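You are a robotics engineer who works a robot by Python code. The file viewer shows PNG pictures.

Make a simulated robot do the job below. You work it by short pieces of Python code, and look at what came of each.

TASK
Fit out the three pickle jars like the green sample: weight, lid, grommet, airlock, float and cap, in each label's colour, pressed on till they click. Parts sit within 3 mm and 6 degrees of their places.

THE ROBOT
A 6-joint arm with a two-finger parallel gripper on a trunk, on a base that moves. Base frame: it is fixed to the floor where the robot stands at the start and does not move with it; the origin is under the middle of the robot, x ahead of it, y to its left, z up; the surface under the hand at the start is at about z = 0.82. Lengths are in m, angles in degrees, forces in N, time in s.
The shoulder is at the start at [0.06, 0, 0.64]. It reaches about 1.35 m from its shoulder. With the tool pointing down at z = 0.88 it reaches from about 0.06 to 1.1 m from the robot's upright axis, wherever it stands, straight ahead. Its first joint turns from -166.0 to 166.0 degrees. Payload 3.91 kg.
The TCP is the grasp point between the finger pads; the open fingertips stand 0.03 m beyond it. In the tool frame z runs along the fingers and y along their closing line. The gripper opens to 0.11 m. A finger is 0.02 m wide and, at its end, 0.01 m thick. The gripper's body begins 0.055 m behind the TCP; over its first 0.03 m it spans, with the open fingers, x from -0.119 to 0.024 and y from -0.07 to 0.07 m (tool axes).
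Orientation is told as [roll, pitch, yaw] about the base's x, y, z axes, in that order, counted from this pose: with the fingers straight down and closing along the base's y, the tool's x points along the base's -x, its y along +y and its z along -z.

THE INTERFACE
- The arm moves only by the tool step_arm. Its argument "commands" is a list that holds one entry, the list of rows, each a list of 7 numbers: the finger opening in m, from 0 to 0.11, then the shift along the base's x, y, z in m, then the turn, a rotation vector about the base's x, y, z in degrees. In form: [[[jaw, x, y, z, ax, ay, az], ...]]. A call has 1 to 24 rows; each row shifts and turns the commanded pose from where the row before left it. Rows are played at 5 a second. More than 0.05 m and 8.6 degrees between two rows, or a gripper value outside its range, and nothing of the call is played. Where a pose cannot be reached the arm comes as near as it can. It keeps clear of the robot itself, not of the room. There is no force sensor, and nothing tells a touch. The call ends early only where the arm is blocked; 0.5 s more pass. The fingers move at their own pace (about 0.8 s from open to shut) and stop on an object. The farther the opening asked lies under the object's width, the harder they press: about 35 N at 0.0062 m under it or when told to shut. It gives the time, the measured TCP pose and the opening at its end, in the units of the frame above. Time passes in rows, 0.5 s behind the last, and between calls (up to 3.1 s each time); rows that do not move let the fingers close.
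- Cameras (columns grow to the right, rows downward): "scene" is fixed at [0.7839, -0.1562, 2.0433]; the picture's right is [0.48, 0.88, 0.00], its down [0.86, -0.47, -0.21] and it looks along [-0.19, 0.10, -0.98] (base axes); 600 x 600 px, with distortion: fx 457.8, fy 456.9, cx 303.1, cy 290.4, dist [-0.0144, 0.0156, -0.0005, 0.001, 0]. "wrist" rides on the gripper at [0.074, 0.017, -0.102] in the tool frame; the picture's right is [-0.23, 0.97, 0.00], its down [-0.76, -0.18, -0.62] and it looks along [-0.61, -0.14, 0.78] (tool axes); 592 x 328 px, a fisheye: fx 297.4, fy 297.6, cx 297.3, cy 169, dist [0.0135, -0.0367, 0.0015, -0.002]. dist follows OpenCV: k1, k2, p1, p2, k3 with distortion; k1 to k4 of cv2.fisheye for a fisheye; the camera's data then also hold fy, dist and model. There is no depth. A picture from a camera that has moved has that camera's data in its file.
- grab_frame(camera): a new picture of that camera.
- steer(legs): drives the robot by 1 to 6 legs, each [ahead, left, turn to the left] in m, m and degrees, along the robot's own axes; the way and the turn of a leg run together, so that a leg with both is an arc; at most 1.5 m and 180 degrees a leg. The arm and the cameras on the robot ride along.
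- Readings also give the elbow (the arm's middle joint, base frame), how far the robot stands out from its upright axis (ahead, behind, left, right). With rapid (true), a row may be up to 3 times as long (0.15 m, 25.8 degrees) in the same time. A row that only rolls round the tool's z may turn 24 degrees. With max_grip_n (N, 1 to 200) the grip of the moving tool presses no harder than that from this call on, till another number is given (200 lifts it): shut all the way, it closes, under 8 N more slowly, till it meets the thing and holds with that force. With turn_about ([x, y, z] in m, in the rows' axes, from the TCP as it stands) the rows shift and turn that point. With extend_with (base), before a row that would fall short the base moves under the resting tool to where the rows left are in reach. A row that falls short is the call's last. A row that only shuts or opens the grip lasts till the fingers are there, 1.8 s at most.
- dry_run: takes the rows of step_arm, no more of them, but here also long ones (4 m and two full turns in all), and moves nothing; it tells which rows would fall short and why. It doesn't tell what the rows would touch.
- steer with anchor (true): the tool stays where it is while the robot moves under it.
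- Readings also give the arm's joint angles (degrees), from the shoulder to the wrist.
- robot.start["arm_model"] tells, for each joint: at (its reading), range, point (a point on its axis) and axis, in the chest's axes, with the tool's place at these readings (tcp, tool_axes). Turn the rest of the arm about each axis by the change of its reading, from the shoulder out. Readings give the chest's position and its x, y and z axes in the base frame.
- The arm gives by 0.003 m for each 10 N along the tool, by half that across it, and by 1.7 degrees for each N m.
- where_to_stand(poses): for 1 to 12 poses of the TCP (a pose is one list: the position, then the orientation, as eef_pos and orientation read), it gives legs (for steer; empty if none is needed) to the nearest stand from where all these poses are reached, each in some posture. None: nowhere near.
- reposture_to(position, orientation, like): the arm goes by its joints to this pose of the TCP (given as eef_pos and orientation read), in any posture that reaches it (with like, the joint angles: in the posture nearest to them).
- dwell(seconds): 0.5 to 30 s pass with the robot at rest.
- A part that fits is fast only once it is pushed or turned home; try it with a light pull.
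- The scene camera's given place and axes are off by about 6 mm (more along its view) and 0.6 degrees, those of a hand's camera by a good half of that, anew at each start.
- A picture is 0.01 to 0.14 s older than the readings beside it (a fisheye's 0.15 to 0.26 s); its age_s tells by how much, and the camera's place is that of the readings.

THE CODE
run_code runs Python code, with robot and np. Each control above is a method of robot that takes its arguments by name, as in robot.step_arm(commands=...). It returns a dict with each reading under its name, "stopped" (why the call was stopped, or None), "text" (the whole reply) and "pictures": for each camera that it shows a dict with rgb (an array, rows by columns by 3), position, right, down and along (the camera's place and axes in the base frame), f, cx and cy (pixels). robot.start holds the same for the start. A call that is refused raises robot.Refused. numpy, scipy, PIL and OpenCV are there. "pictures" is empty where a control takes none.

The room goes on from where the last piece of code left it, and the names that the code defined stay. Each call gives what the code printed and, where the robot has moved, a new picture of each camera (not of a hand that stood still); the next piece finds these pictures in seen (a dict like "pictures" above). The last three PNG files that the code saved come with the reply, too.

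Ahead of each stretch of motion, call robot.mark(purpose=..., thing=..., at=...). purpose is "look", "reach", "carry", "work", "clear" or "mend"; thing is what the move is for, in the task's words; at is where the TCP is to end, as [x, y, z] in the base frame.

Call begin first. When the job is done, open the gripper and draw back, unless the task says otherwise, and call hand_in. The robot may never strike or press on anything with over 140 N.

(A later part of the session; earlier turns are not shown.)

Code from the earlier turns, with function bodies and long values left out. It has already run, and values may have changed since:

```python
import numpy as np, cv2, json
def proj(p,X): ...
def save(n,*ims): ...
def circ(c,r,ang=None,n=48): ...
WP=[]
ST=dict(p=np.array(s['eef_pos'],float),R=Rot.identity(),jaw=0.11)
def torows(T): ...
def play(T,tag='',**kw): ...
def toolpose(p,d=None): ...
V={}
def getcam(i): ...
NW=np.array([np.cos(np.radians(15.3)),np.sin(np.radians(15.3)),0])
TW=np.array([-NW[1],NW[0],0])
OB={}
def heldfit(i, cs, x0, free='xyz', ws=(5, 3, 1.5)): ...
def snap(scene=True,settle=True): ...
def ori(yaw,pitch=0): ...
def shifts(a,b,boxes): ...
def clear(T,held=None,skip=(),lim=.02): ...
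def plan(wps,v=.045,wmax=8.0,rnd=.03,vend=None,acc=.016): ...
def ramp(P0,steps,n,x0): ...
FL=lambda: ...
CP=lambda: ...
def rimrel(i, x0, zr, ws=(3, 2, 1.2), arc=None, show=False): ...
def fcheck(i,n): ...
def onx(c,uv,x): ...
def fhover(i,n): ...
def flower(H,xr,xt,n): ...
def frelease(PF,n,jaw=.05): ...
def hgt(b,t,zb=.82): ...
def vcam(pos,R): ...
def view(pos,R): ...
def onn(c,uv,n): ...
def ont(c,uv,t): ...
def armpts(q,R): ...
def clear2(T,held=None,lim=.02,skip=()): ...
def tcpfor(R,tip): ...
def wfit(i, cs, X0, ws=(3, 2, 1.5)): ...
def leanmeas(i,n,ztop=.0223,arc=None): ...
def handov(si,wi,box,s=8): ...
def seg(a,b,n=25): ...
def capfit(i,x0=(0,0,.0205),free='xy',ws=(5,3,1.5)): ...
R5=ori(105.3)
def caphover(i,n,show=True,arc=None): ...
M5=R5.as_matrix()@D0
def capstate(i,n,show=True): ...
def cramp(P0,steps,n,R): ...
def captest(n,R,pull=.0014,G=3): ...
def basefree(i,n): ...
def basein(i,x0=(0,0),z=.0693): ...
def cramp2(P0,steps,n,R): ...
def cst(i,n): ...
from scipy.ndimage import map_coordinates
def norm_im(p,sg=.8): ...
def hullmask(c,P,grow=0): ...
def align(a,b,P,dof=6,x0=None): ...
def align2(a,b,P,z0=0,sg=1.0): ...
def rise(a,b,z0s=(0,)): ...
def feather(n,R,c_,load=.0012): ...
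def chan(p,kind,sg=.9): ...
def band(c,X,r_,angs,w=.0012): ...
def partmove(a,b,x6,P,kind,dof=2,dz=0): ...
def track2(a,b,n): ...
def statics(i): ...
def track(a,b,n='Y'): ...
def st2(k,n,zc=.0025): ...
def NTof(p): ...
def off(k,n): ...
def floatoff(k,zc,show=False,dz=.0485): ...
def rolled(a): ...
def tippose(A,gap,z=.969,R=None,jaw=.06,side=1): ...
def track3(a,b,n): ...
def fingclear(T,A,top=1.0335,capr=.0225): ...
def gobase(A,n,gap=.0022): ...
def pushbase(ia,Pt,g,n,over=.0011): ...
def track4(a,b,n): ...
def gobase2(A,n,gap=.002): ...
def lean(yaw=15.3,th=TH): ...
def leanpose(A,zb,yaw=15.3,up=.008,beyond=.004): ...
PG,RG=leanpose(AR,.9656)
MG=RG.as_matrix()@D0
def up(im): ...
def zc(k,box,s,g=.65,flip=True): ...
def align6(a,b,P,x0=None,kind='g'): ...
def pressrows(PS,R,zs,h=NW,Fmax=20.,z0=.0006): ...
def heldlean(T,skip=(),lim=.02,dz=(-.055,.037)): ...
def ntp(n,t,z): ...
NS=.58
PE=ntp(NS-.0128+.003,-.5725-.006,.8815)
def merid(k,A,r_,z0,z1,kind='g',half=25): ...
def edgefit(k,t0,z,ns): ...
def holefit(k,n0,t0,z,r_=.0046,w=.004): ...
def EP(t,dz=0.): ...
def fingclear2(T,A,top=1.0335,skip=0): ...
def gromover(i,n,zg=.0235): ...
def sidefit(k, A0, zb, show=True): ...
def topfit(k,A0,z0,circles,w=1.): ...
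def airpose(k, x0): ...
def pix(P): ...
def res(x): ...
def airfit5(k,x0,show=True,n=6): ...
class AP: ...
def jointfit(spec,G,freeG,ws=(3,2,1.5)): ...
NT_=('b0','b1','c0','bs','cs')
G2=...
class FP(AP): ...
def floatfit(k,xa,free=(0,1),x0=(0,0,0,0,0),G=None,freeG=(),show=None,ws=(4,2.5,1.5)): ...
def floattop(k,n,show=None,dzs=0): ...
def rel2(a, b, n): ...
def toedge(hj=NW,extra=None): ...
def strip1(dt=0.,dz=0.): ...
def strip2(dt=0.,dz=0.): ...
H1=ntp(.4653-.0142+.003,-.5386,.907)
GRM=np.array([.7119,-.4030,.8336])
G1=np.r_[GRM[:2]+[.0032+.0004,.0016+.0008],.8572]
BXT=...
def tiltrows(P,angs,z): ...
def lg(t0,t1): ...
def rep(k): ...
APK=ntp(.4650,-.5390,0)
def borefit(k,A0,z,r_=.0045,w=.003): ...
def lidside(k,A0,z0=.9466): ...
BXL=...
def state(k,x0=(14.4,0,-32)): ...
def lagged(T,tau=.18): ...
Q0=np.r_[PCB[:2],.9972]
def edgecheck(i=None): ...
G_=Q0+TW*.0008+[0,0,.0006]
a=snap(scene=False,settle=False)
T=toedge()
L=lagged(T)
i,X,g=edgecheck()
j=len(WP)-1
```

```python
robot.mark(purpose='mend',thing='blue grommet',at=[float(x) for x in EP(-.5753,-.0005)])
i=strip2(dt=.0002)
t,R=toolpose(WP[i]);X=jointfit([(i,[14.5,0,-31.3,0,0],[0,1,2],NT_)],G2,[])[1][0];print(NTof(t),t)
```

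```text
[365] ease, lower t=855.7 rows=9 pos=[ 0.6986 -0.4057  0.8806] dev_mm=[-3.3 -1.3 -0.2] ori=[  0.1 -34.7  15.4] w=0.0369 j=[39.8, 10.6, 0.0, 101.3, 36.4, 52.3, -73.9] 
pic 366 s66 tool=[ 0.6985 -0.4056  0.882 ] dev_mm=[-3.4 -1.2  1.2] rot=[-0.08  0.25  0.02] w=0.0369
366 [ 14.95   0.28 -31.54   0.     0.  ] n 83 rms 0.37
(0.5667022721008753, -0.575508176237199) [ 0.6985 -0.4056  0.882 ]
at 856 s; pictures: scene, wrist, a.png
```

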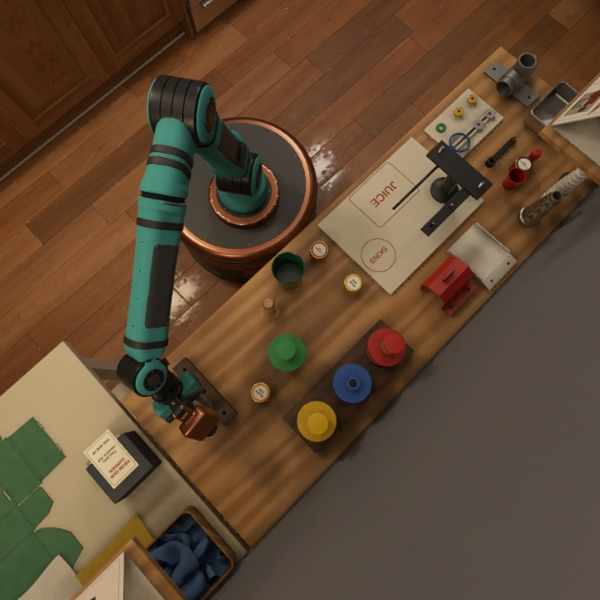

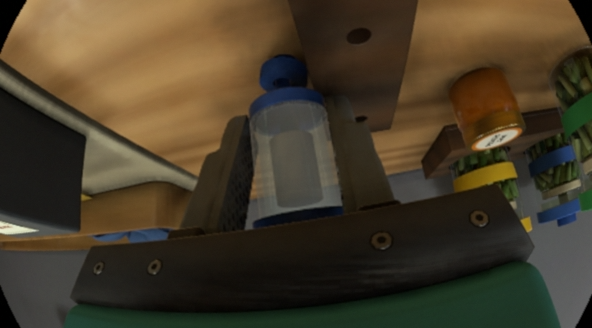

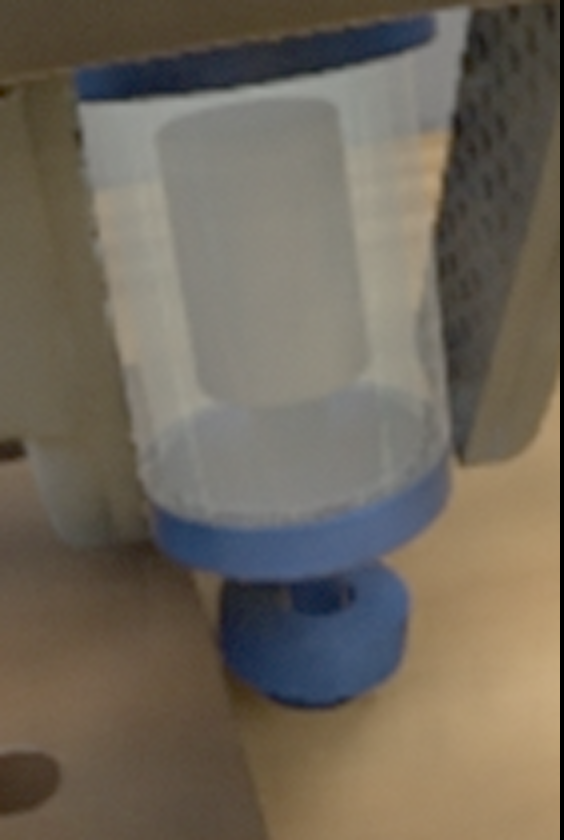

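```python
def liftpark(name):
    global H1,GRM
    k=len(WP)-1;t,R=toolpose(WP[k]);X=jointfit([(k,[14.5,0,-31.3,0,0],[0,1,2],NT_)],G2,[])[1][0]
    GRM=np.r_[(t+NW*(X[0]-.6)*1e-3+TW*X[1]*1e-3)[:2],.8336]
    P0=ST['p'].copy();H1=ntp(.4653-(X[0]-1)*1e-3+.003,-.5386,.907)
    T=[(P0+[0,0,.002],RG,0.),(P0+[0,0,.006],RG,0.),(P0+[0,0,.012],RG,0.)]
    _p=ST['p'];ST['p']=T[-1][0].copy()
    T+=plan([(P0+[0,0,.040],RG,0.),(H1+[0,0,.016],RG,0.),(H1,RG,0.)],v=.03,acc=.009,rnd=.015,vend=.004);ST['p']=_p
    robot.mark(purpose='mend',thing=name,at=[float(x) for x in H1])
    play(T,'lift out, over hole',max_grip_n=200)
    i=snap(scene=False);t,R=toolpose(WP[i])
    X=jointfit([(i,[15,0,-31.4,0,0],[0,1,2],NT_)],G2,[])[1][0];h=holefit(i,.4653,-.5388,.848)
    d=np.array([h[1]-NTof(t)[0]-X[0]*1e-3,h[2]-NTof(t)[1]-X[1]*1e-3])
    print('hole',h,'hole - stem (n,t)',np.round(d*1e3,2),'GRM',GRM)
    save('a.png',zc(i,(220,20,380,230),4,.6));return d
d=liftpark('blue airlock')
```

```text
366 [ 14.95   0.28 -31.54   0.     0.  ] n 83 rms 0.37
[366] lift out, over hole t=859.0 rows=12 pos=[ 0.577  -0.4008  0.907 ] dev_mm=[-3.4 -1.2  0. ] ori=[  0.  -34.7  15.4] w=0.0369 j=[47.1, 1.5, 0.0, 109.5, 37.2, 57.1, -79.9] 
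pic 367 s66 tool=[ 0.5769 -0.4011  0.9072] dev_mm=[-3.5 -1.5  0.2] rot=[-0.04  0.28  0.02] w=0.0369
367 [ 15.27  -0.02 -31.56   0.     0.  ] n 81 rms 0.34
hole [ 0.6404  0.4653 -0.5388] hole - stem (n,t) [-0.54  0.32] GRM [ 0.7122 -0.4015  0.8336]
at 859 s; pictures: scene, wrist, a.png
```

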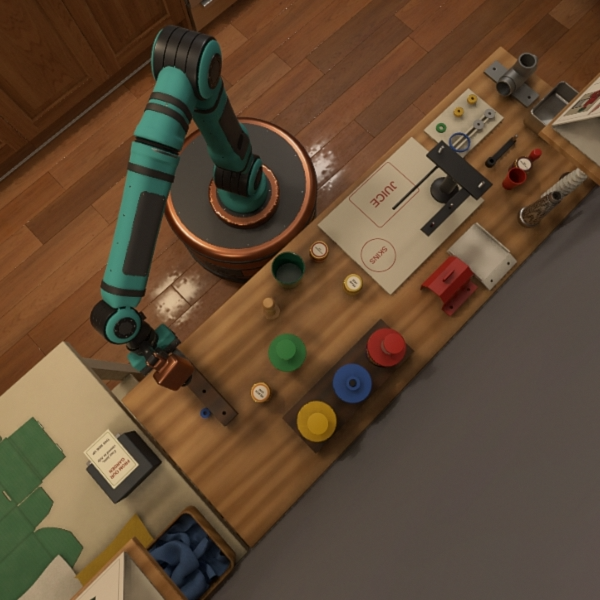

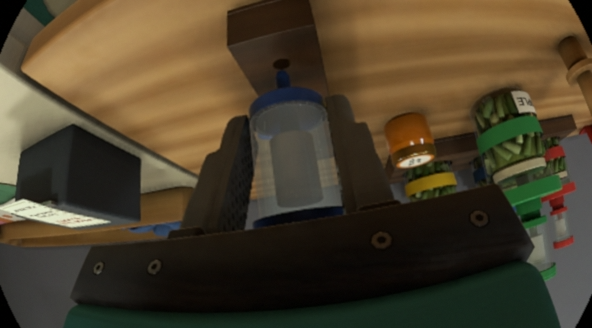

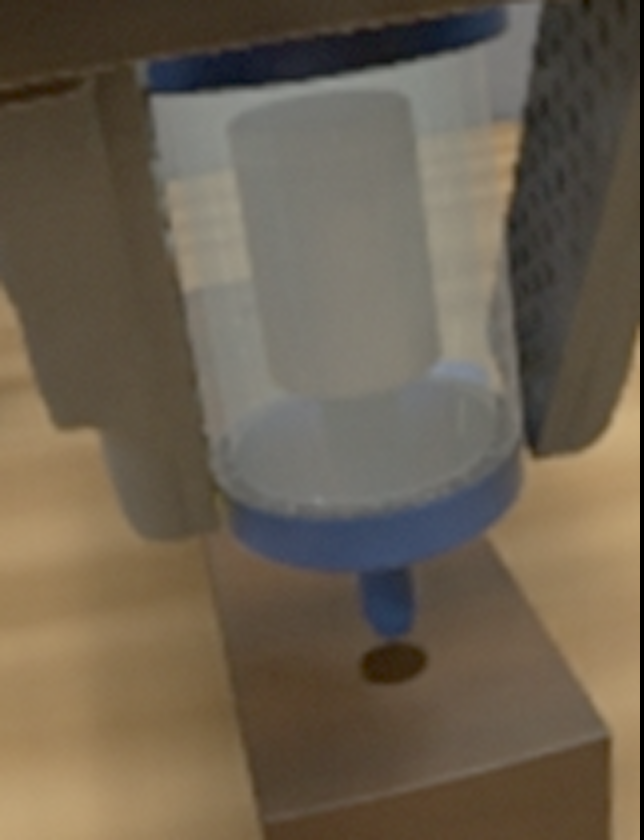

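```python
def parktogrom(d,name,gname,Rg=R5):
    global G1,APK
    Hs=np.r_[(H1+NW*d[0]*.7+TW*d[1]*.7)[:2],.8789]
    G1=np.r_[GRM[:2]+[.0036,.0022],.8572];zt=MG[:,2]
    robot.mark(purpose='mend',thing=name,at=[float(x) for x in Hs])
    r=play([(Hs+[0,0,q],RG,0.) for q in (.024,.019,.012,.006,.002,0.)],'into rack')
    assert abs(r['eef_pos'][2]-Hs[2])<.003
    T=[(Hs,RG,.045),(Hs,RG,.058)]
    _j=ST['jaw'];ST['jaw']=.058
    T+=plan([(Hs-zt*.06,RG,.058),(Hs-zt*.07+[0,0,.04],RG,.058),(G1+[-.04,-.01,.125],ori(70,-10),.045),(G1+[0,0,.07],R5,.036),(G1+[0,0,.028],R5,.036)],v=.045,acc=.012,rnd=.03,vend=.005);ST['jaw']=_j
    APK=ntp(.4650,-.539,0);OB['aRp']=(*APK[:2],.0225,.914)
    robot.mark(purpose='mend',thing=gname,at=[float(x) for x in G1+[0,0,.028]])
    play(T,'to grommet')
    i=snap(scene=True);t,R=toolpose(WP[i]);rel=R.T@(GRM-t)
    x,E,q2=heldfit(i,[(0,V['rg'],np.r_[-50:51:5.,130:231:5.],None),(0,V['rgh'],'all',None)],rel,free='xy',ws=(5,3,1.5))
    print('pred',rel,'fit',x,q2,'world',t+R@x);save('a.png',zc(i,(200,30,400,230),4,.6,False));return x
xg=parktogrom(d,'blue airlock','blue grommet')
```

```text
[367] into rack t=861.0 rows=6 pos=[ 0.5765 -0.4013  0.8798] dev_mm=[-3.4 -1.8  0.9] ori=[  0.1 -35.2  15.2] w=0.0369 j=[47.1, 2.3, 0.0, 111.8, 38.7, 54.7, -82.2] 
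[367] to grommet t=866.0 rows=21 pos=[ 0.713  -0.4014  0.8853] dev_mm=[-2.8 -2.1  0.1] ori=[  0.1   0.  105.3] w=0.0363 j=[31.6, 17.4, 0.0, 87.6, 0.0, 74.9, -136.9] 
pic 368 s67 tool=[ 0.7128 -0.4011  0.886 ] dev_mm=[-3.  -1.7  0.8] rot=[-0.06  0.1  -0.  ] w=0.0363
pred [0.0003 0.0006 0.0524] fit [0.0014 0.0008 0.0524] 0.25871198985626664 world [ 0.7123 -0.4027  0.8336]
at 867 s; pictures: scene, wrist, a.png
```

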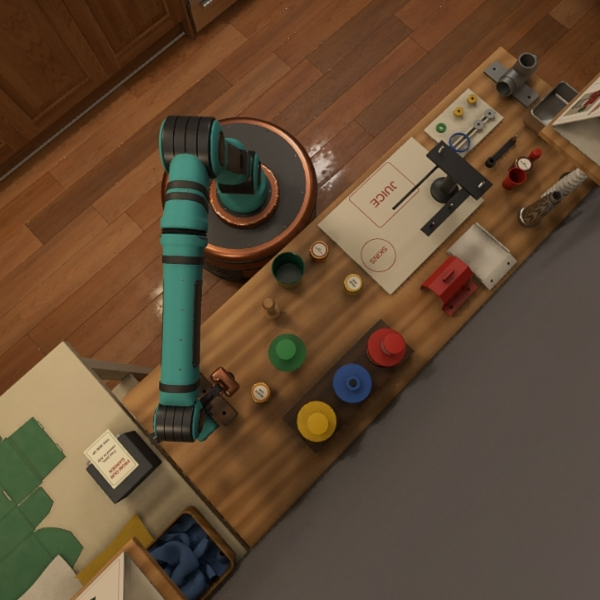

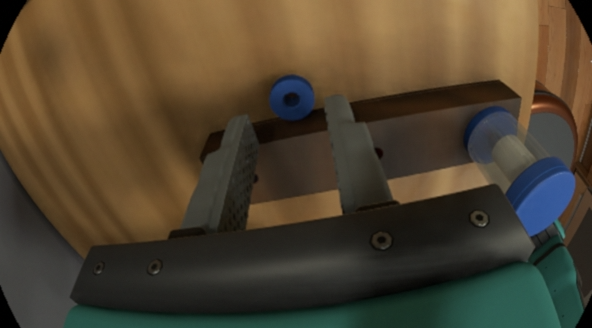

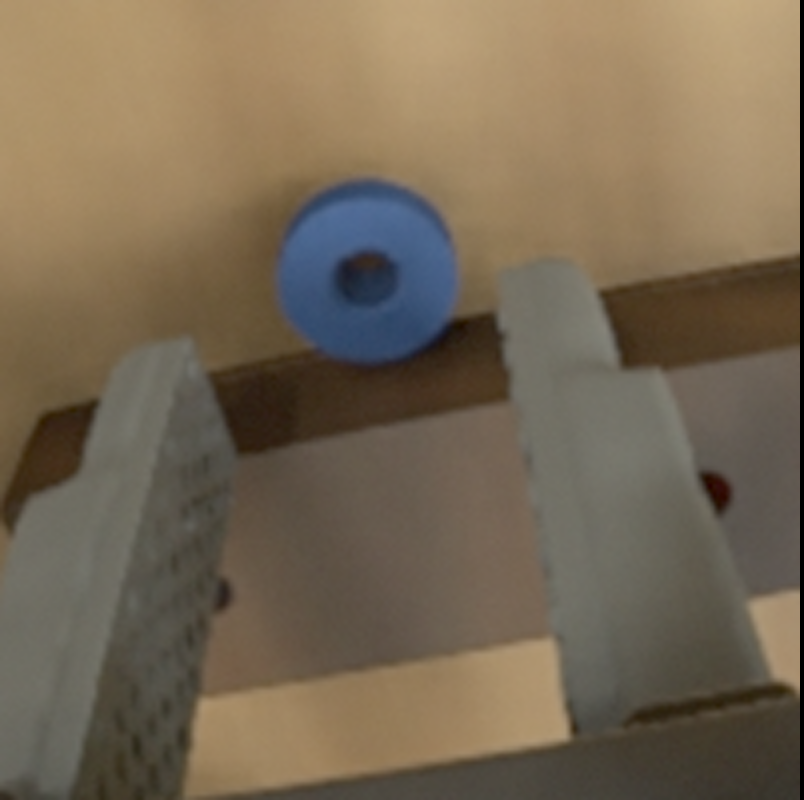

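```python
G1=np.r_[(G1+M5@np.r_[xg[:2]*.85,0])[:2],.8572]
robot.mark(purpose='mend',thing='blue grommet',at=[float(x) for x in G1])
play([(G1+[0,0,q],R5,.036) for q in (.018,.007,.001,0.)]+[(G1,R5,0.)],'grip grommet',max_grip_n=200)
i=snap(scene=False,settle=False)
x,E,q2=heldfit(i,[(0,V['rg'],np.r_[-50:51:5.,130:231:5.],None),(0,V['rgh'],'all',None)],(0,0,.0235),free='xy',ws=(5,3,1.5));print(x,q2)
V['LB.x'],V['LB.y']=.8244,-.0486
GH_=np.r_[(np.array([.8244+.0038,-.0486+.0014,0])-M5@np.r_[x[:2],0])[:2],1.001]
T=plan([(G1+[0,0,.06],R5,0.),(G1+[.0,.07,.235],R5,0.),(np.r_[GH_[:2]-NW[:2]*.06-TW[:2]*.06,1.115],R5,0.),(GH_+[0,0,.075],R5,0.),(GH_,R5,0.)],v=.045,acc=.012,rnd=.04,vend=.004)
print(len(T),clear(T,lim=.03));print(clear(lagged(T),lim=.03))
print('at seat',clear([(np.r_[GH_[:2],.9885],R5,.022)],lim=.04))
print(robot.dry_run(commands=[torows(T[:24])])['text'][:300])
```

```text
[368] grip grommet t=868.1 rows=5 pos=[ 0.7129 -0.4032  0.8577] dev_mm=[-2.6 -2.6  0.5] ori=[  0.1  -0.1 105.3] w=0.0223 j=[31.8, 18.1, 0.0, 89.7, 0.0, 72.2, -137.1] 
pic 369 s67 tool=[ 0.7127 -0.4027  0.8579] dev_mm=[-2.8 -2.   0.7] rot=[ 0.06  0.17 -0.04] w=0.0223
[-0.0001  0.0002  0.0235] 0.4635196008766932
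18 {('fingers', 'rack3'): (0.0129, 0), ('fingers', 'rack4'): (-0.0005, 0), ('fingers', 'rack5'): (-0.0003, 0), ('fingers', 'rack6'): (0.0135, 0), ('fingers', 'jBc'): (0.004, 17), ('bracket', 'aRj'): (0.023, 17), ('fingers', 'jB'): (0.023, 17)}
{('fingers', 'rack3'): (0.0096, 0), ('fingers', 'rack4'): (-0.0005, 0), ('fingers', 'rack5'): (-0.0003, 0), ('fingers', 'rack6'): (0.0104, 0), ('fingers', 'jBc'): (0.0042, 20), ('bracket', 'aRj'): (0.0232, 20), ('fingers', 'jB'): (0.0232, 20)}
at seat {('bracket', 'aRj'): (0.0105, 0), ('fingers', 'jB'): (0.0105, 0), ('fingers', 'jBc'): (-0.0072, 0)}
every row is in reach
at 868 s; pictures: scene, wrist
```

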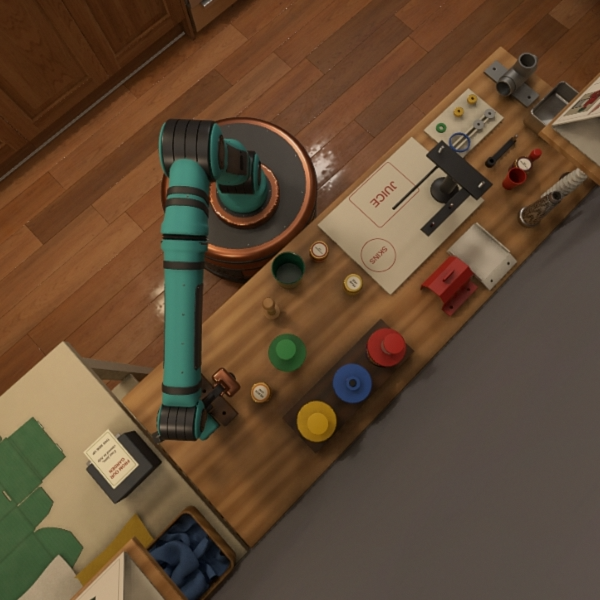

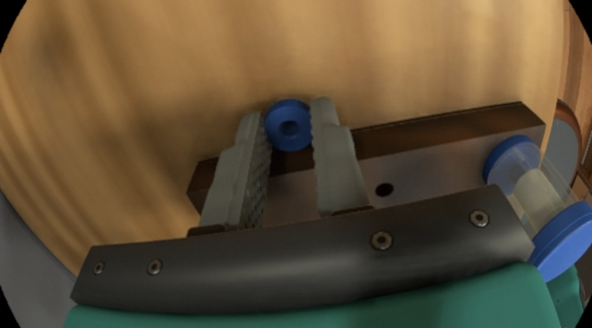

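```python
robot.mark(purpose='mend',thing='blue grommet',at=[float(x) for x in GH_])
play(T,'carry grommet')
i=snap(scene=False)
rel,x,E=gromover(i,'B')
save('a.png',zc(i,(180,10,400,260),4,.6,False))
```

```text
[369] carry grommet t=872.2 rows=18 pos=[ 0.8238 -0.0485  1.0021] dev_mm=[-4.7 -1.3  1.1] ori=[  0.2   0.  105.3] w=0.0223 j=[3.7, 16.5, 0.0, 76.8, 0.0, 86.7, -109.0] 
pic 370 s67 tool=[ 0.8242 -0.0485  1.0023] dev_mm=[-4.3 -1.2  1.3] rot=[-0.07  0.17 -0.08] w=0.0223
lid [ 0.8246 -0.0487  0.9467] [ 0.0003 -0.0005  0.0556] 0.38 grommet [0.0001 0.0004 0.0235] 0.38 lid-grommet [ 0.18 -0.84 32.11]
at 873 s; pictures: scene, wrist, a.png
```

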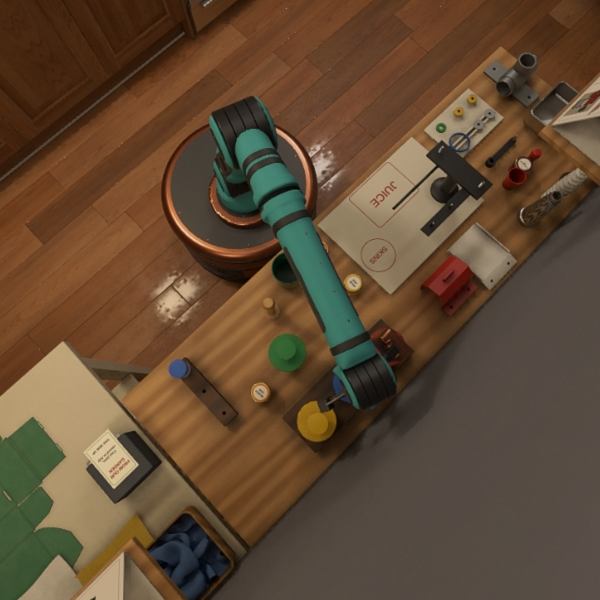

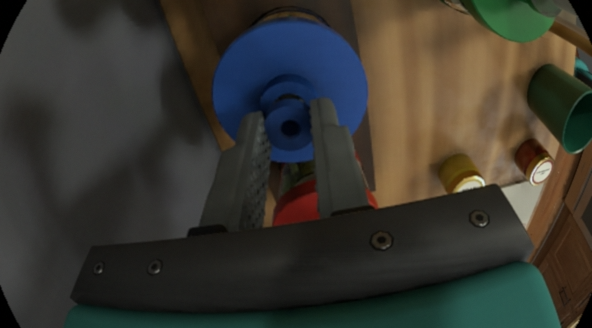

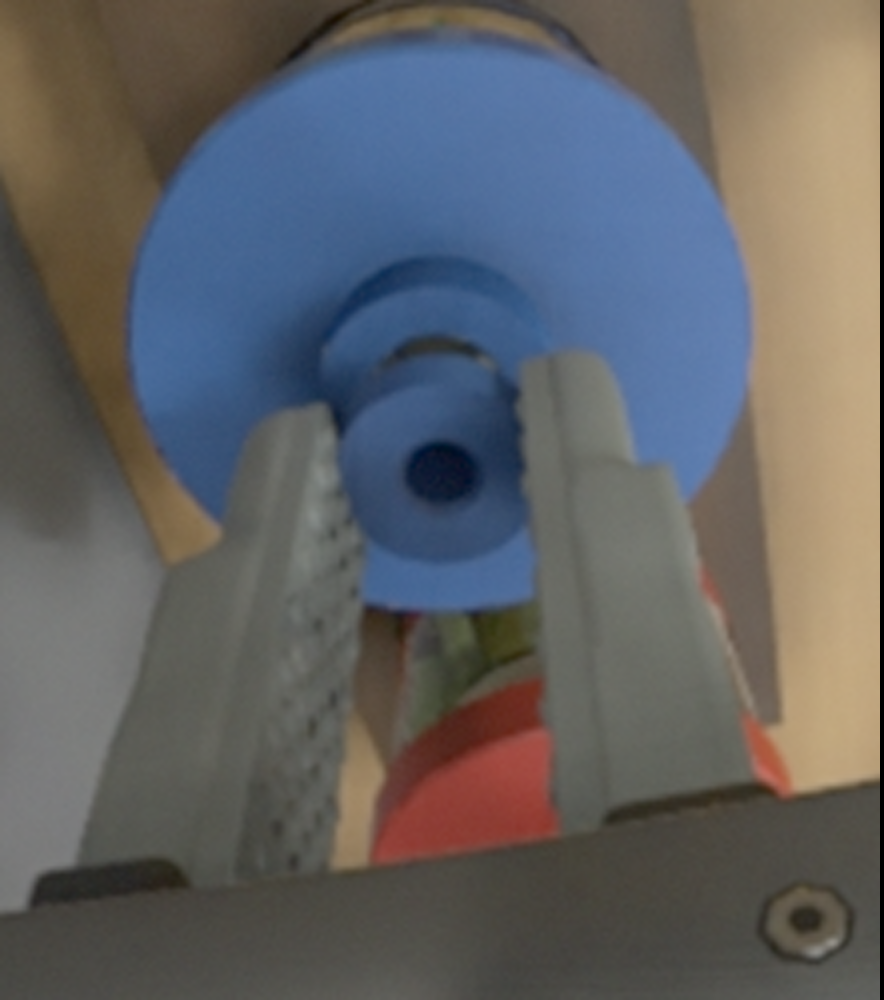

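```python
GL=np.r_[(GH_+M5@np.array([-.0002,-.0007,0]))[:2],0]
robot.mark(purpose='work',thing='blue grommet',at=[float(GL[0]),float(GL[1]),.9897])
r=play([(GL+[0,0,z],R5,0.) for z in (.998,.995,.992,.990,.9886)],'on catch')
a=snap(scene=False,settle=False);ra=gromover(a,'B')
assert ra[0][2]<.0465
play([(GL+[0,0,z],R5,0.) for z in (.9869,.9852,.9834,.9816)],'press')
b=snap(scene=False,settle=False);rb_=gromover(b,'B')
play([(GL+[0,0,z],R5,0.) for z in (.9854,.9886,.9908)],'light pull')
c=snap(scene=False);rc_=gromover(c,'B');rise(b,c);shifts(b,c,{n:BXT[n] for n in('lidL','lidT','jar')})
save('a.png',np.hstack([zc(k,(200,10,400,210),2.5,.6,False) for k in (a,b,c)]))
```

```text
[370] on catch t=873.9 rows=5 pos=[ 0.8252 -0.0484  0.9903] dev_mm=[-3.9 -1.5  1.7] ori=[  0.2  -0.1 105.3] w=0.0223 j=[3.7, 16.6, 0.0, 77.7, 0.1, 85.6, -108.9] 
pic 371 s67 tool=[ 0.8247 -0.0482  0.9909] dev_mm=[-4.4 -1.3  2.3] rot=[ 0.08  0.24 -0.02] w=0.0223
lid [ 0.824  -0.0485  0.9454] [0.0002 0.0006 0.0455] 0.32 grommet [0.0002 0.0004 0.0235] 0.38 lid-grommet [ 0.03  0.2  22.02]
[371] press t=874.9 rows=4 pos=[ 0.8244 -0.0493  0.9891] dev_mm=[-4.7 -2.4  7.5] ori=[  0.1  -0.5 105.1] w=0.0223 j=[3.8, 16.7, 0.0, 77.8, 0.4, 85.6, -109.0] 
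pic 372 s67 tool=[ 0.8249 -0.0488  0.9894] dev_mm=[-4.2 -1.9  7.8] rot=[ 0.4   0.25 -0.2 ] w=0.0223
lid [ 0.8246 -0.0485  0.9458] [0.0001 0.0001 0.0436] 0.37 grommet [-0.0001  0.0004  0.0235] 0.49 lid-grommet [ 0.21 -0.23 20.12]
[372] light pull t=875.9 rows=3 pos=[ 0.826  -0.0492  0.9895] dev_mm=[-3.1 -2.3 -1.3] ori=[  0.2  -0.6 105.2] w=0.0223 j=[3.7, 16.7, 0.0, 77.7, 0.4, 85.9, -109.1] 
pic 373 s67 tool=[ 0.8259 -0.0483  0.9897] dev_mm=[-3.2 -1.5 -1.1] rot=[ 0.41  0.29 -0.03] w=0.0223
lid [ 0.8259 -0.0482  0.9463] [ 0.0002 -0.0001  0.0434] 0.41 grommet [-0.      0.0005  0.0235] 0.38 lid-grommet [ 0.26 -0.6  19.94]
372 373 cmd 9.2 pose 0.27 moved [0.85 0.83 0.28] rot [-0.09  0.14  0.12] 0.27
372 373 [('lidL', array([-0.22, -0.41])), ('lidT', array([-0.58,  0.17])), ('jar', array([-0.47, -0.08]))]
at 876 s; pictures: scene, wrist, a.png
```

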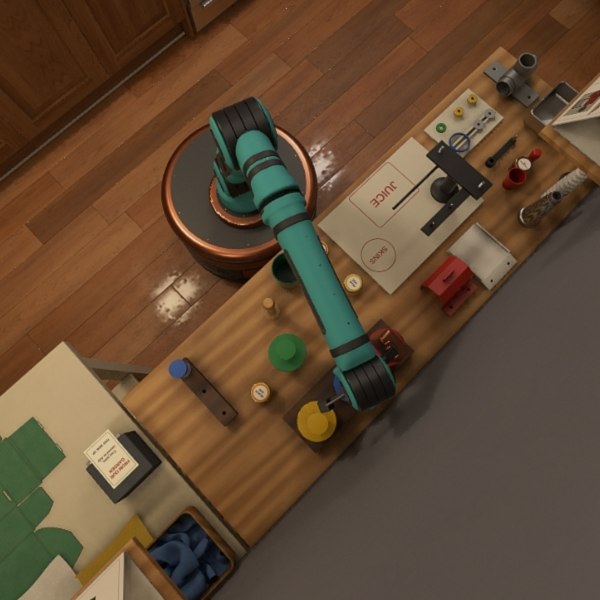

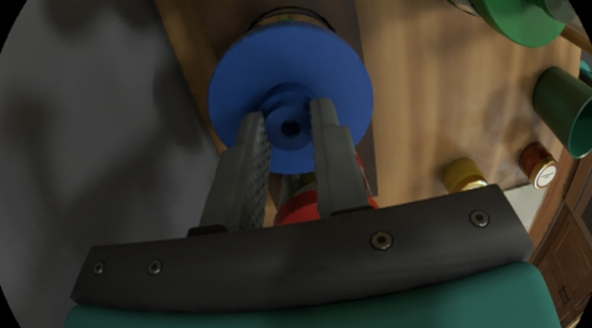

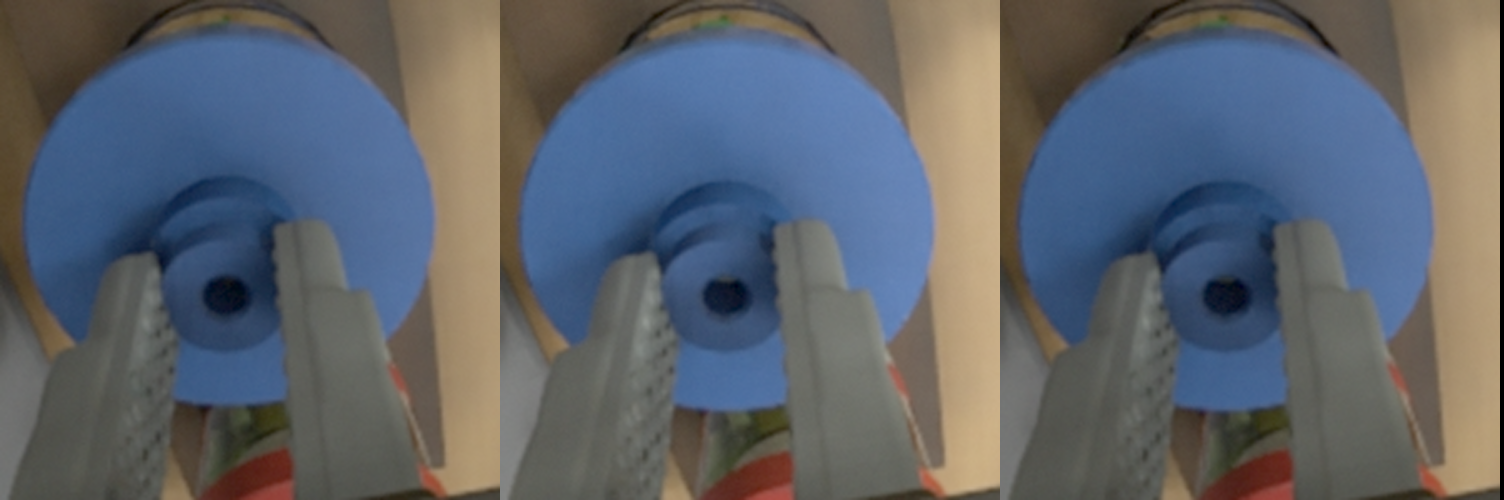

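```python
Q=GL+[0,0,.9887]
PKc,_=leanpose(APK+np.array([.0033,.0014,0]),.848);zt=MG[:,2]
robot.mark(purpose='mend',thing='blue airlock',at=[float(x) for x in PKc])
play([(Q,R5,0.),(Q,R5,.034),(Q+[0,0,.004],R5,.036)],'let go')
V['LB.x'],V['LB.y']=.8250,-.0485
i=snap(scene=False);rel,x,E=gromover(i,'B',zg=.0235+.004)
T=plan([(Q+[0,0,.085],R5,.04),(np.r_[Q[:2]-NW[:2]*.10-TW[:2]*.04,1.125],ori(92,-3),.05),(PKc+TW*.08-NW*.02+[0,0,.22],ori(35,-28),.058),(PKc-zt*.075+[0,0,.02],RG,.058),(PKc-zt*.045,RG,.058),(PKc-zt*.011,RG,.058)],v=.045,acc=.012,rnd=.04,vend=.005)
print(len(T),clear(T,lim=.025),clear(lagged(T),lim=.025),fingclear2(T,APK,top=.9135))
print(robot.dry_run(commands=[torows(T[:24])])['text'][:300])
```

```text
[373] let go t=878.0 rows=3 pos=[ 0.8265 -0.0476  0.9929] dev_mm=[-2.6 -0.7  0.2] ori=[  0.1  -0.1 105.3] w=0.0363 j=[3.6, 16.6, 0.0, 77.5, 0.0, 85.9, -108.9] 
pic 374 s67 tool=[ 0.8259 -0.0477  0.9942] dev_mm=[-3.2 -0.9  1.5] rot=[ 0.03  0.19 -0.  ] w=0.0363
lid [ 0.8264 -0.0476  0.9471] [ 0.0001 -0.0007  0.0471] 0.26 grommet [-0.0001 -0.0007  0.0275] 0.48 lid-grommet [ 0.13  0.   19.6 ]
22 {('fingers', 'jBc'): (0.0071, 0), ('fingers', 'aRp'): (0.006, 19), ('fingers', 'rack0'): (0.0111, 21), ('fingers', 'rack1'): (0.014, 21)} {('bracket', 'aRj'): (0.0201, 0), ('fingers', 'jB'): (0.0201, 0), ('fingers', 'jBc'): (0.0011, 0), ('fingers', 'aRp'): (0.0056, 20), ('fingers', 'rack0'): (0.0112, 24), ('fingers', 'rack1'): (0.0142, 24)} [9.  8.1]
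every row is in reach
at 879 s; pictures: scene, wrist
```

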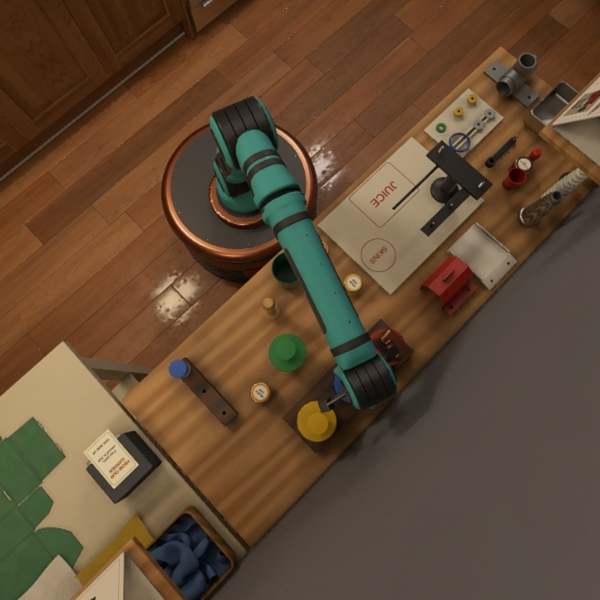

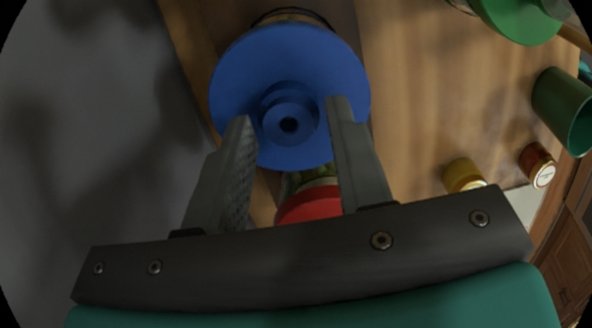

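```python
ABL=np.array([.8262,-.0476,0]);V['LB.x'],V['LB.y']=ABL[:2]
play(T,'to airlock')
i=snap(scene=False)
X=jointfit([(i,[20.3,0,-41.3,0,0],[0,1,2],NT_)],G2,[])[1][0]
save('a.png',zc(i,(200,0,400,230),3,.6))
```

```text
[374] to airlock t=883.4 rows=22 pos=[ 0.5715 -0.4018  0.8898] dev_mm=[-4.1 -1.   0.8] ori=[  0.1 -34.7  15.3] w=0.0583 j=[47.4, 1.8, 0.0, 111.3, 37.9, 55.8, -81.6] 
pic 375 s67 tool=[ 0.5719 -0.4017  0.89  ] dev_mm=[-3.7 -0.9  0.9] rot=[0.06 0.3  0.02] w=0.0583
375 [ 20.01  -1.14 -41.82   0.     0.  ] n 119 rms 0.32
at 884 s; pictures: scene, wrist, a.png
```

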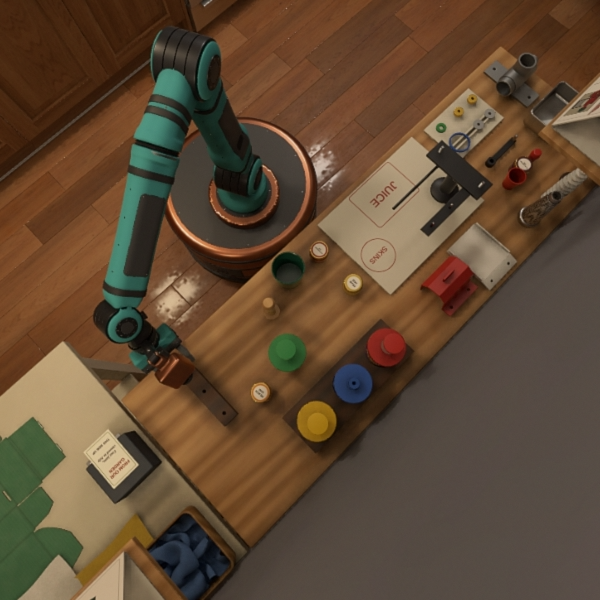

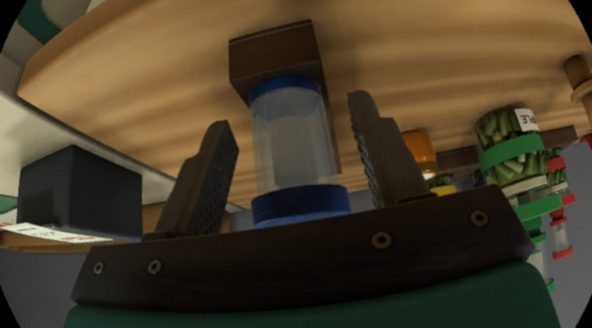

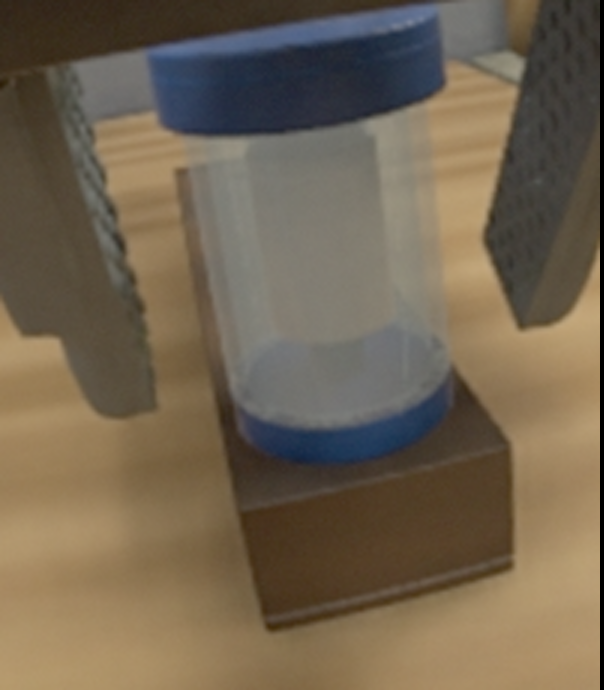

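```python
PKc=PKc-TW*.0008-[0,0,.0004]
robot.mark(purpose='mend',thing='blue airlock',at=[float(x) for x in PKc])
play([(PKc-zt*.005,RG,.052),(PKc,RG,.046),(PKc,RG,0.)],'lean grip',max_grip_n=200)
i=snap(scene=False,settle=False)
X=jointfit([(i,[14,0,-32,0,0],[0,1,2],NT_)],G2,[])[1][0]
HV=np.array([.8173,-.0494,1.0255])
T=[(PKc+[0,0,q],RG,0.) for q in (.003,.009,.018)]
_p=ST['p'];ST['p']=T[-1][0].copy()
T+=plan([(PKc+[0,0,.08],RG,0.),(PKc+TW*.08+NW*.04+[0,0,.24],RG,0.),(HV-TW*.03-NW*.08+[0,0,.10],RG,0.),(HV-NW*.008+[0,0,.045],RG,0.),(HV,RG,0.)],v=.045,acc=.012,rnd=.05,vend=.004);ST['p']=_p
OB.pop('aRp',None)
L=lagged(T);print(len(T),clear(T,lim=.025),heldlean(T,lim=.025),heldlean(L,lim=.025))
print(robot.dry_run(commands=[torows(T[:24])])['text'][:300])
```

```text
[375] lean grip t=885.7 rows=3 pos=[ 0.5765 -0.402   0.8805] dev_mm=[-5.4 -2.1  0.9] ori=[  0.2 -34.9  15.3] w=0.0369 j=[47.0, 2.4, 0.0, 111.6, 38.5, 54.8, -82.0] 
pic 376 s67 tool=[ 0.5772 -0.4012  0.8804] dev_mm=[-4.7 -1.2  0.8] rot=[0.08 0.14 0.09] w=0.0369
376 [ 14.04  -0.17 -31.99   0.     0.  ] n 83 rms 0.34
22 {('fingers', 'rack0'): (0.0043, 0), ('fingers', 'rack1'): (0.0043, 0), ('fingers', 'rack2'): (0.0147, 0)} {'rack0': (-0.0114, 1), 'rack1': (-0.0184, 0), 'rack2': (0.0026, 0), 'jBc': (0.0035, 21), 'jB': (0.0225, 21)} {'rack0': (-0.013, 0), 'rack1': (-0.0184, 0), 'rack2': (0.001, 0), 'jBc': (0.0037, 24), 'jB': (0.0227, 24)}
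every row is in reach
at 886 s; pictures: scene, wrist
```

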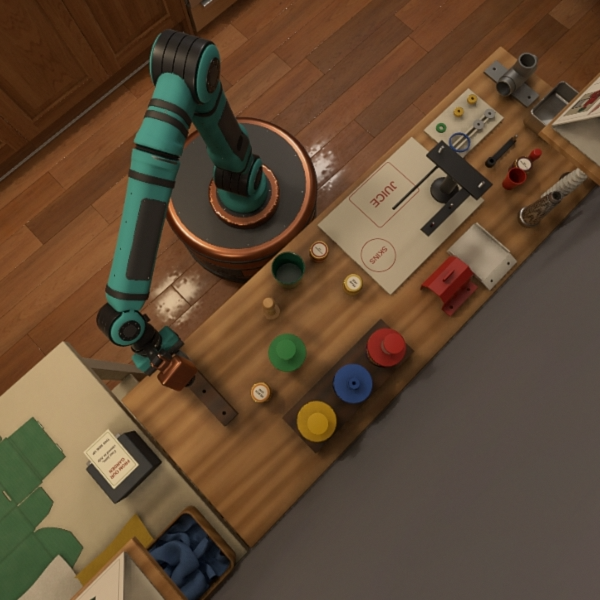

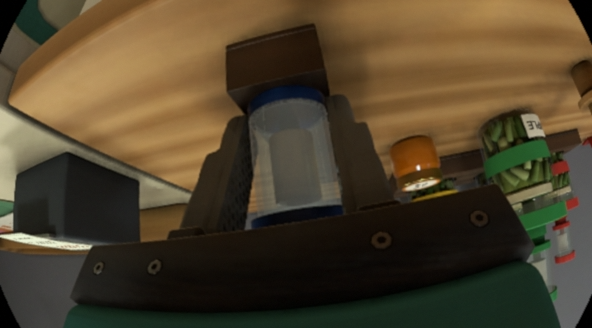

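```python
robot.mark(purpose='mend',thing='blue airlock',at=[float(x) for x in HV])
play(T,'carry aB')
i=snap(scene=False);A0=ABL
Xa,la=state(i,(14.3,0,-32));jointfit([(i,list(Xa),[0,1,2,3,4],NT_)],G2,[])
def borefit(k,A0,z,r_=.0045,w=.003):
    c=getcam(k);g=np.log(WP[k]['rgb'].astype(float).max(2)+8);best=None
    for dn in np.arange(-w,w,.0001):
        for dt in np.arange(-w*.8,w*.8,.0001):
            X=np.r_[A0[:2],z]+NW*dn+TW*dt;f=lambda r:map_coordinates(g,proj(c,circ(X,r,n=24))[:,::-1].T,order=1).mean();s=f(r_+.0007)-f(r_-.0007)
            if best is None or s>best[0]:best=(s,X)
    return best
t,R=toolpose(WP[i]);s,Xb=borefit(i,ABL,t[2]+la[2]*1e-3+.0196);print('bore',round(s,3),np.round(np.array(NTof(Xb-t))*1e3,2))
save('a.png',np.hstack([zc(k,(245,20,325,105),8,.7) for k in (345,i)]))
```

```text
[376] carry aB t=890.8 rows=22 pos=[ 0.8132 -0.0523  1.0255] dev_mm=[-4.1 -2.9  0. ] ori=[  0.1 -34.9  15.3] w=0.0367 j=[7.3, 4.6, 0.0, 93.4, 16.8, 50.3, -29.8] 
pic 377 s67 tool=[ 0.8135 -0.0514  1.0259] dev_mm=[-3.8 -2.   0.4] rot=[0.   0.19 0.08] w=0.0367
377 [ 13.83   0.01 -31.22   0.     0.  ] n 80 rms 0.4
   lid [ 11.88   0.09 -79.59] 0.15 base over lid 48.37 dn 1.95 dt -0.08 load 2.7
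377 [ 14.86   0.01 -32.9    3.15   0.55] n 85 rms 0.25
bore 0.271 [12.35 -0.04]
at 891 s; pictures: scene, wrist, a.png
```

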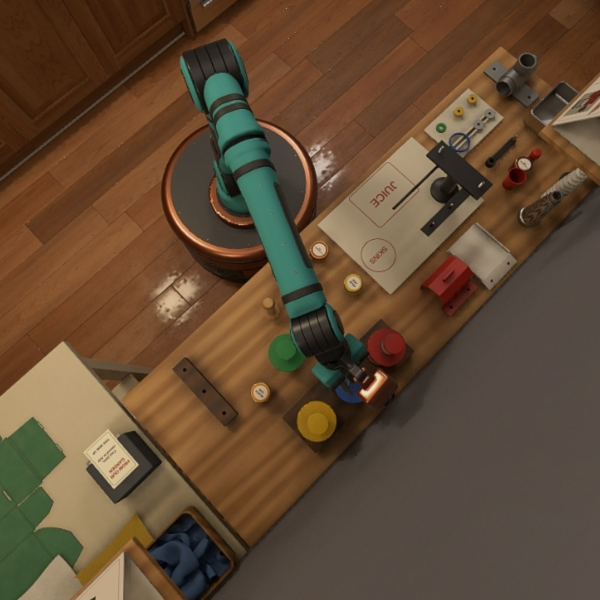

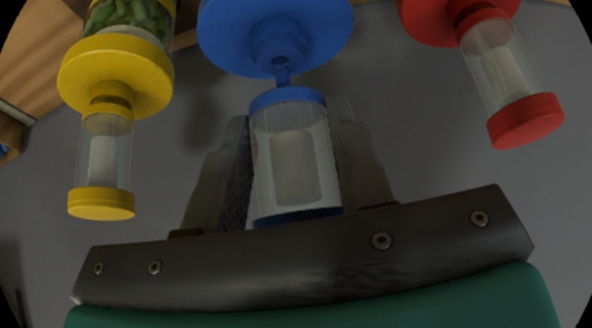

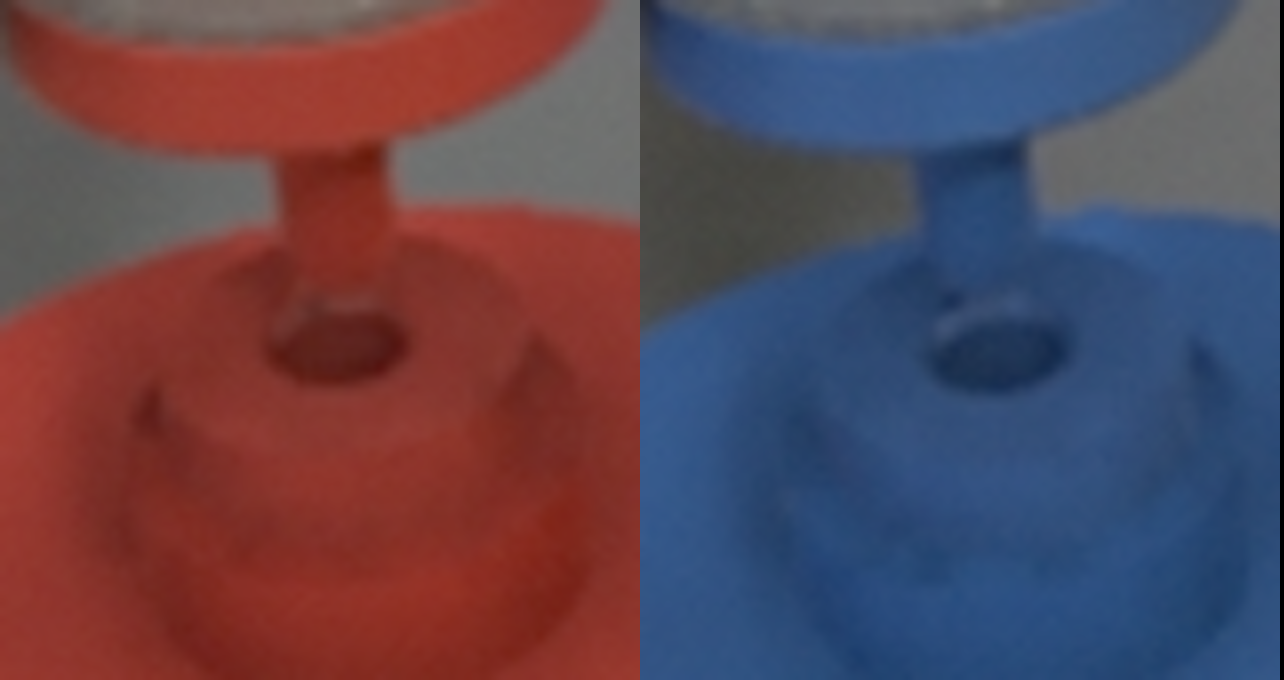

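```python
for k in (344,345,346,347,349,355,357,362,363,367,376,377):
    X3=jointfit([(k,[14.3,0,-32,0,0],[0,1,2],NT_)],G2,[])[1][0];jointfit([(k,list(X3),[0,1,2,3,4],NT_)],G2,[])
shifts(376,377,{k:BXL[k] for k in ('base','skirt')});shifts(344,345,{k:BXL[k] for k in ('base','skirt')})
save('a.png',np.hstack([zc(k,(240,75,350,235),4,.6) for k in (345,376,377,367)]))
```

```text
344 [ 13.68  -0.11 -32.34   0.     0.  ] n 85 rms 0.39
344 [ 13.25   0.44 -31.59  -1.27   0.47] n 82 rms 0.36
345 [ 14.48  -0.14 -32.03   0.     0.  ] n 83 rms 0.42
345 [ 14.92  -0.08 -32.69   1.17   0.32] n 84 rms 0.4
346 [ 14.35   0.22 -32.01   0.     0.  ] n 78 rms 0.54
346 [ 15.1    0.44 -32.93   1.6    0.51] n 76 rms 0.42
347 [ 14.67   0.   -32.33   0.     0.  ] n 81 rms 0.43
347 [ 14.88   0.15 -32.63   0.55   0.34] n 81 rms 0.4
349 [ 14.64  -0.63 -31.34   0.     0.  ] n 106 rms 0.48
349 [ 15.21  -0.7  -32.33   1.94   0.26] n 104 rms 0.43
355 [ 14.68  -0.23 -31.95   0.     0.  ] n 82 rms 0.41
355 [ 15.89  -0.31 -33.91   3.59   0.4 ] n 86 rms 0.33
357 [ 15.3   -0.14 -32.14   0.     0.  ] n 86 rms 0.48
357 [ 16.17  -0.48 -33.7    2.96  -0.04] n 89 rms 0.4
362 [ 15.05   0.01 -31.52   0.     0.  ] n 83 rms 0.48
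362 [ 16.09  -0.57 -33.32   3.39  -0.19] n 85 rms 0.36
363 [ 15.12   0.09 -31.55   0.     0.  ] n 80 rms 0.33
363 [ 15.41  -0.   -31.95   0.7   -0.07] n 81 rms 0.34
367 [ 15.26  -0.02 -31.56   0.     0.  ] n 81 rms 0.34
367 [ 15.22  -0.18 -31.41  -0.28  -0.25] n 83 rms 0.34
376 [ 14.02  -0.17 -31.99   0.     0.  ] n 83 rms 0.32
376 [ 14.03  -0.05 -31.98  -0.02   0.17] n 84 rms 0.31
377 [ 13.83   0.01 -31.22   0.     0.  ] n 80 rms 0.4
377 [ 14.86   0.01 -32.9    3.15   0.55] n 85 rms 0.25
376 377 [('base', array([-1.47,  3.26])), ('skirt', array([1.61, 1.61]))]
344 345 [('base', array([-1.74,  2.86])), ('skirt', array([1.13, 1.16]))]
at 891 s; pictures: a.png
```

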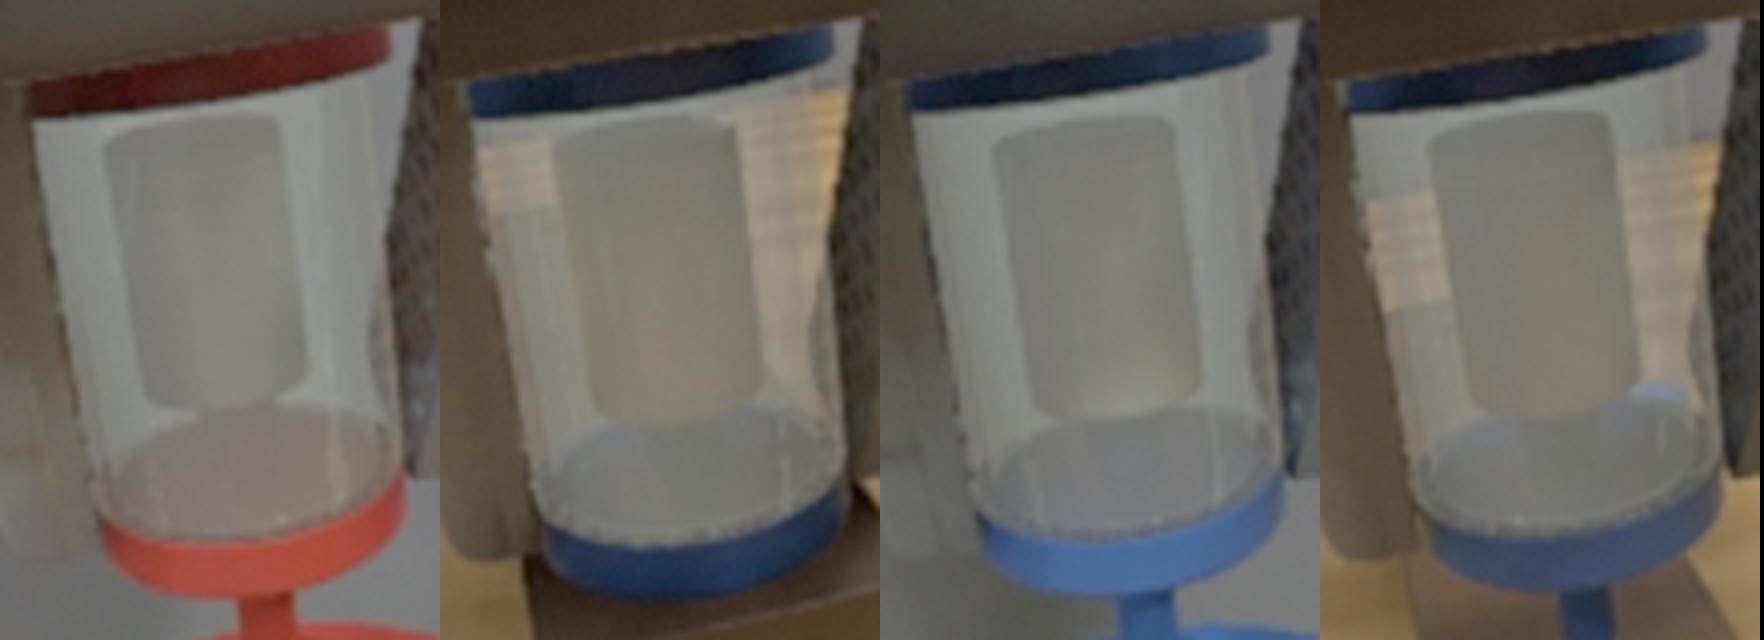

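```python
PS=np.r_[(HV-NW*.00045)[:2],0]
robot.mark(purpose='work',thing='blue airlock',at=[float(PS[0]),float(PS[1]),.998])
play([(PS+[0,0,z],RG,0.) for z in (1.024,1.0205,1.0155,1.0095,1.0045,1.0025)],'enter')
i=snap(scene=False);Xa,la=state(i,(14.,0,-31.4))
save('b.png',np.hstack([zc(k,(235,40,335,125),7,.7) for k in (346,i)]))
```

```text
[377] enter t=893.1 rows=6 pos=[ 0.8136 -0.0502  1.0018] dev_mm=[-3.3 -0.7 -0.7] ori=[ -0.2 -34.9  15.4] w=0.0367 j=[7.3, 4.7, 0.0, 95.8, 17.3, 47.8, -30.7] 
pic 378 s67 tool=[ 0.8138 -0.0502  1.0025] dev_mm=[-3.1 -0.7 -0. ] rot=[-0.04  0.14  0.  ] w=0.0367
378 [ 13.98  -0.02 -31.27   0.     0.  ] n 80 rms 0.52
   lid [ 12.3   -0.29 -56.54] 0.13 base over lid 25.27 dn 1.68 dt 0.27 load 2.5
at 894 s; pictures: scene, wrist, b.png
```

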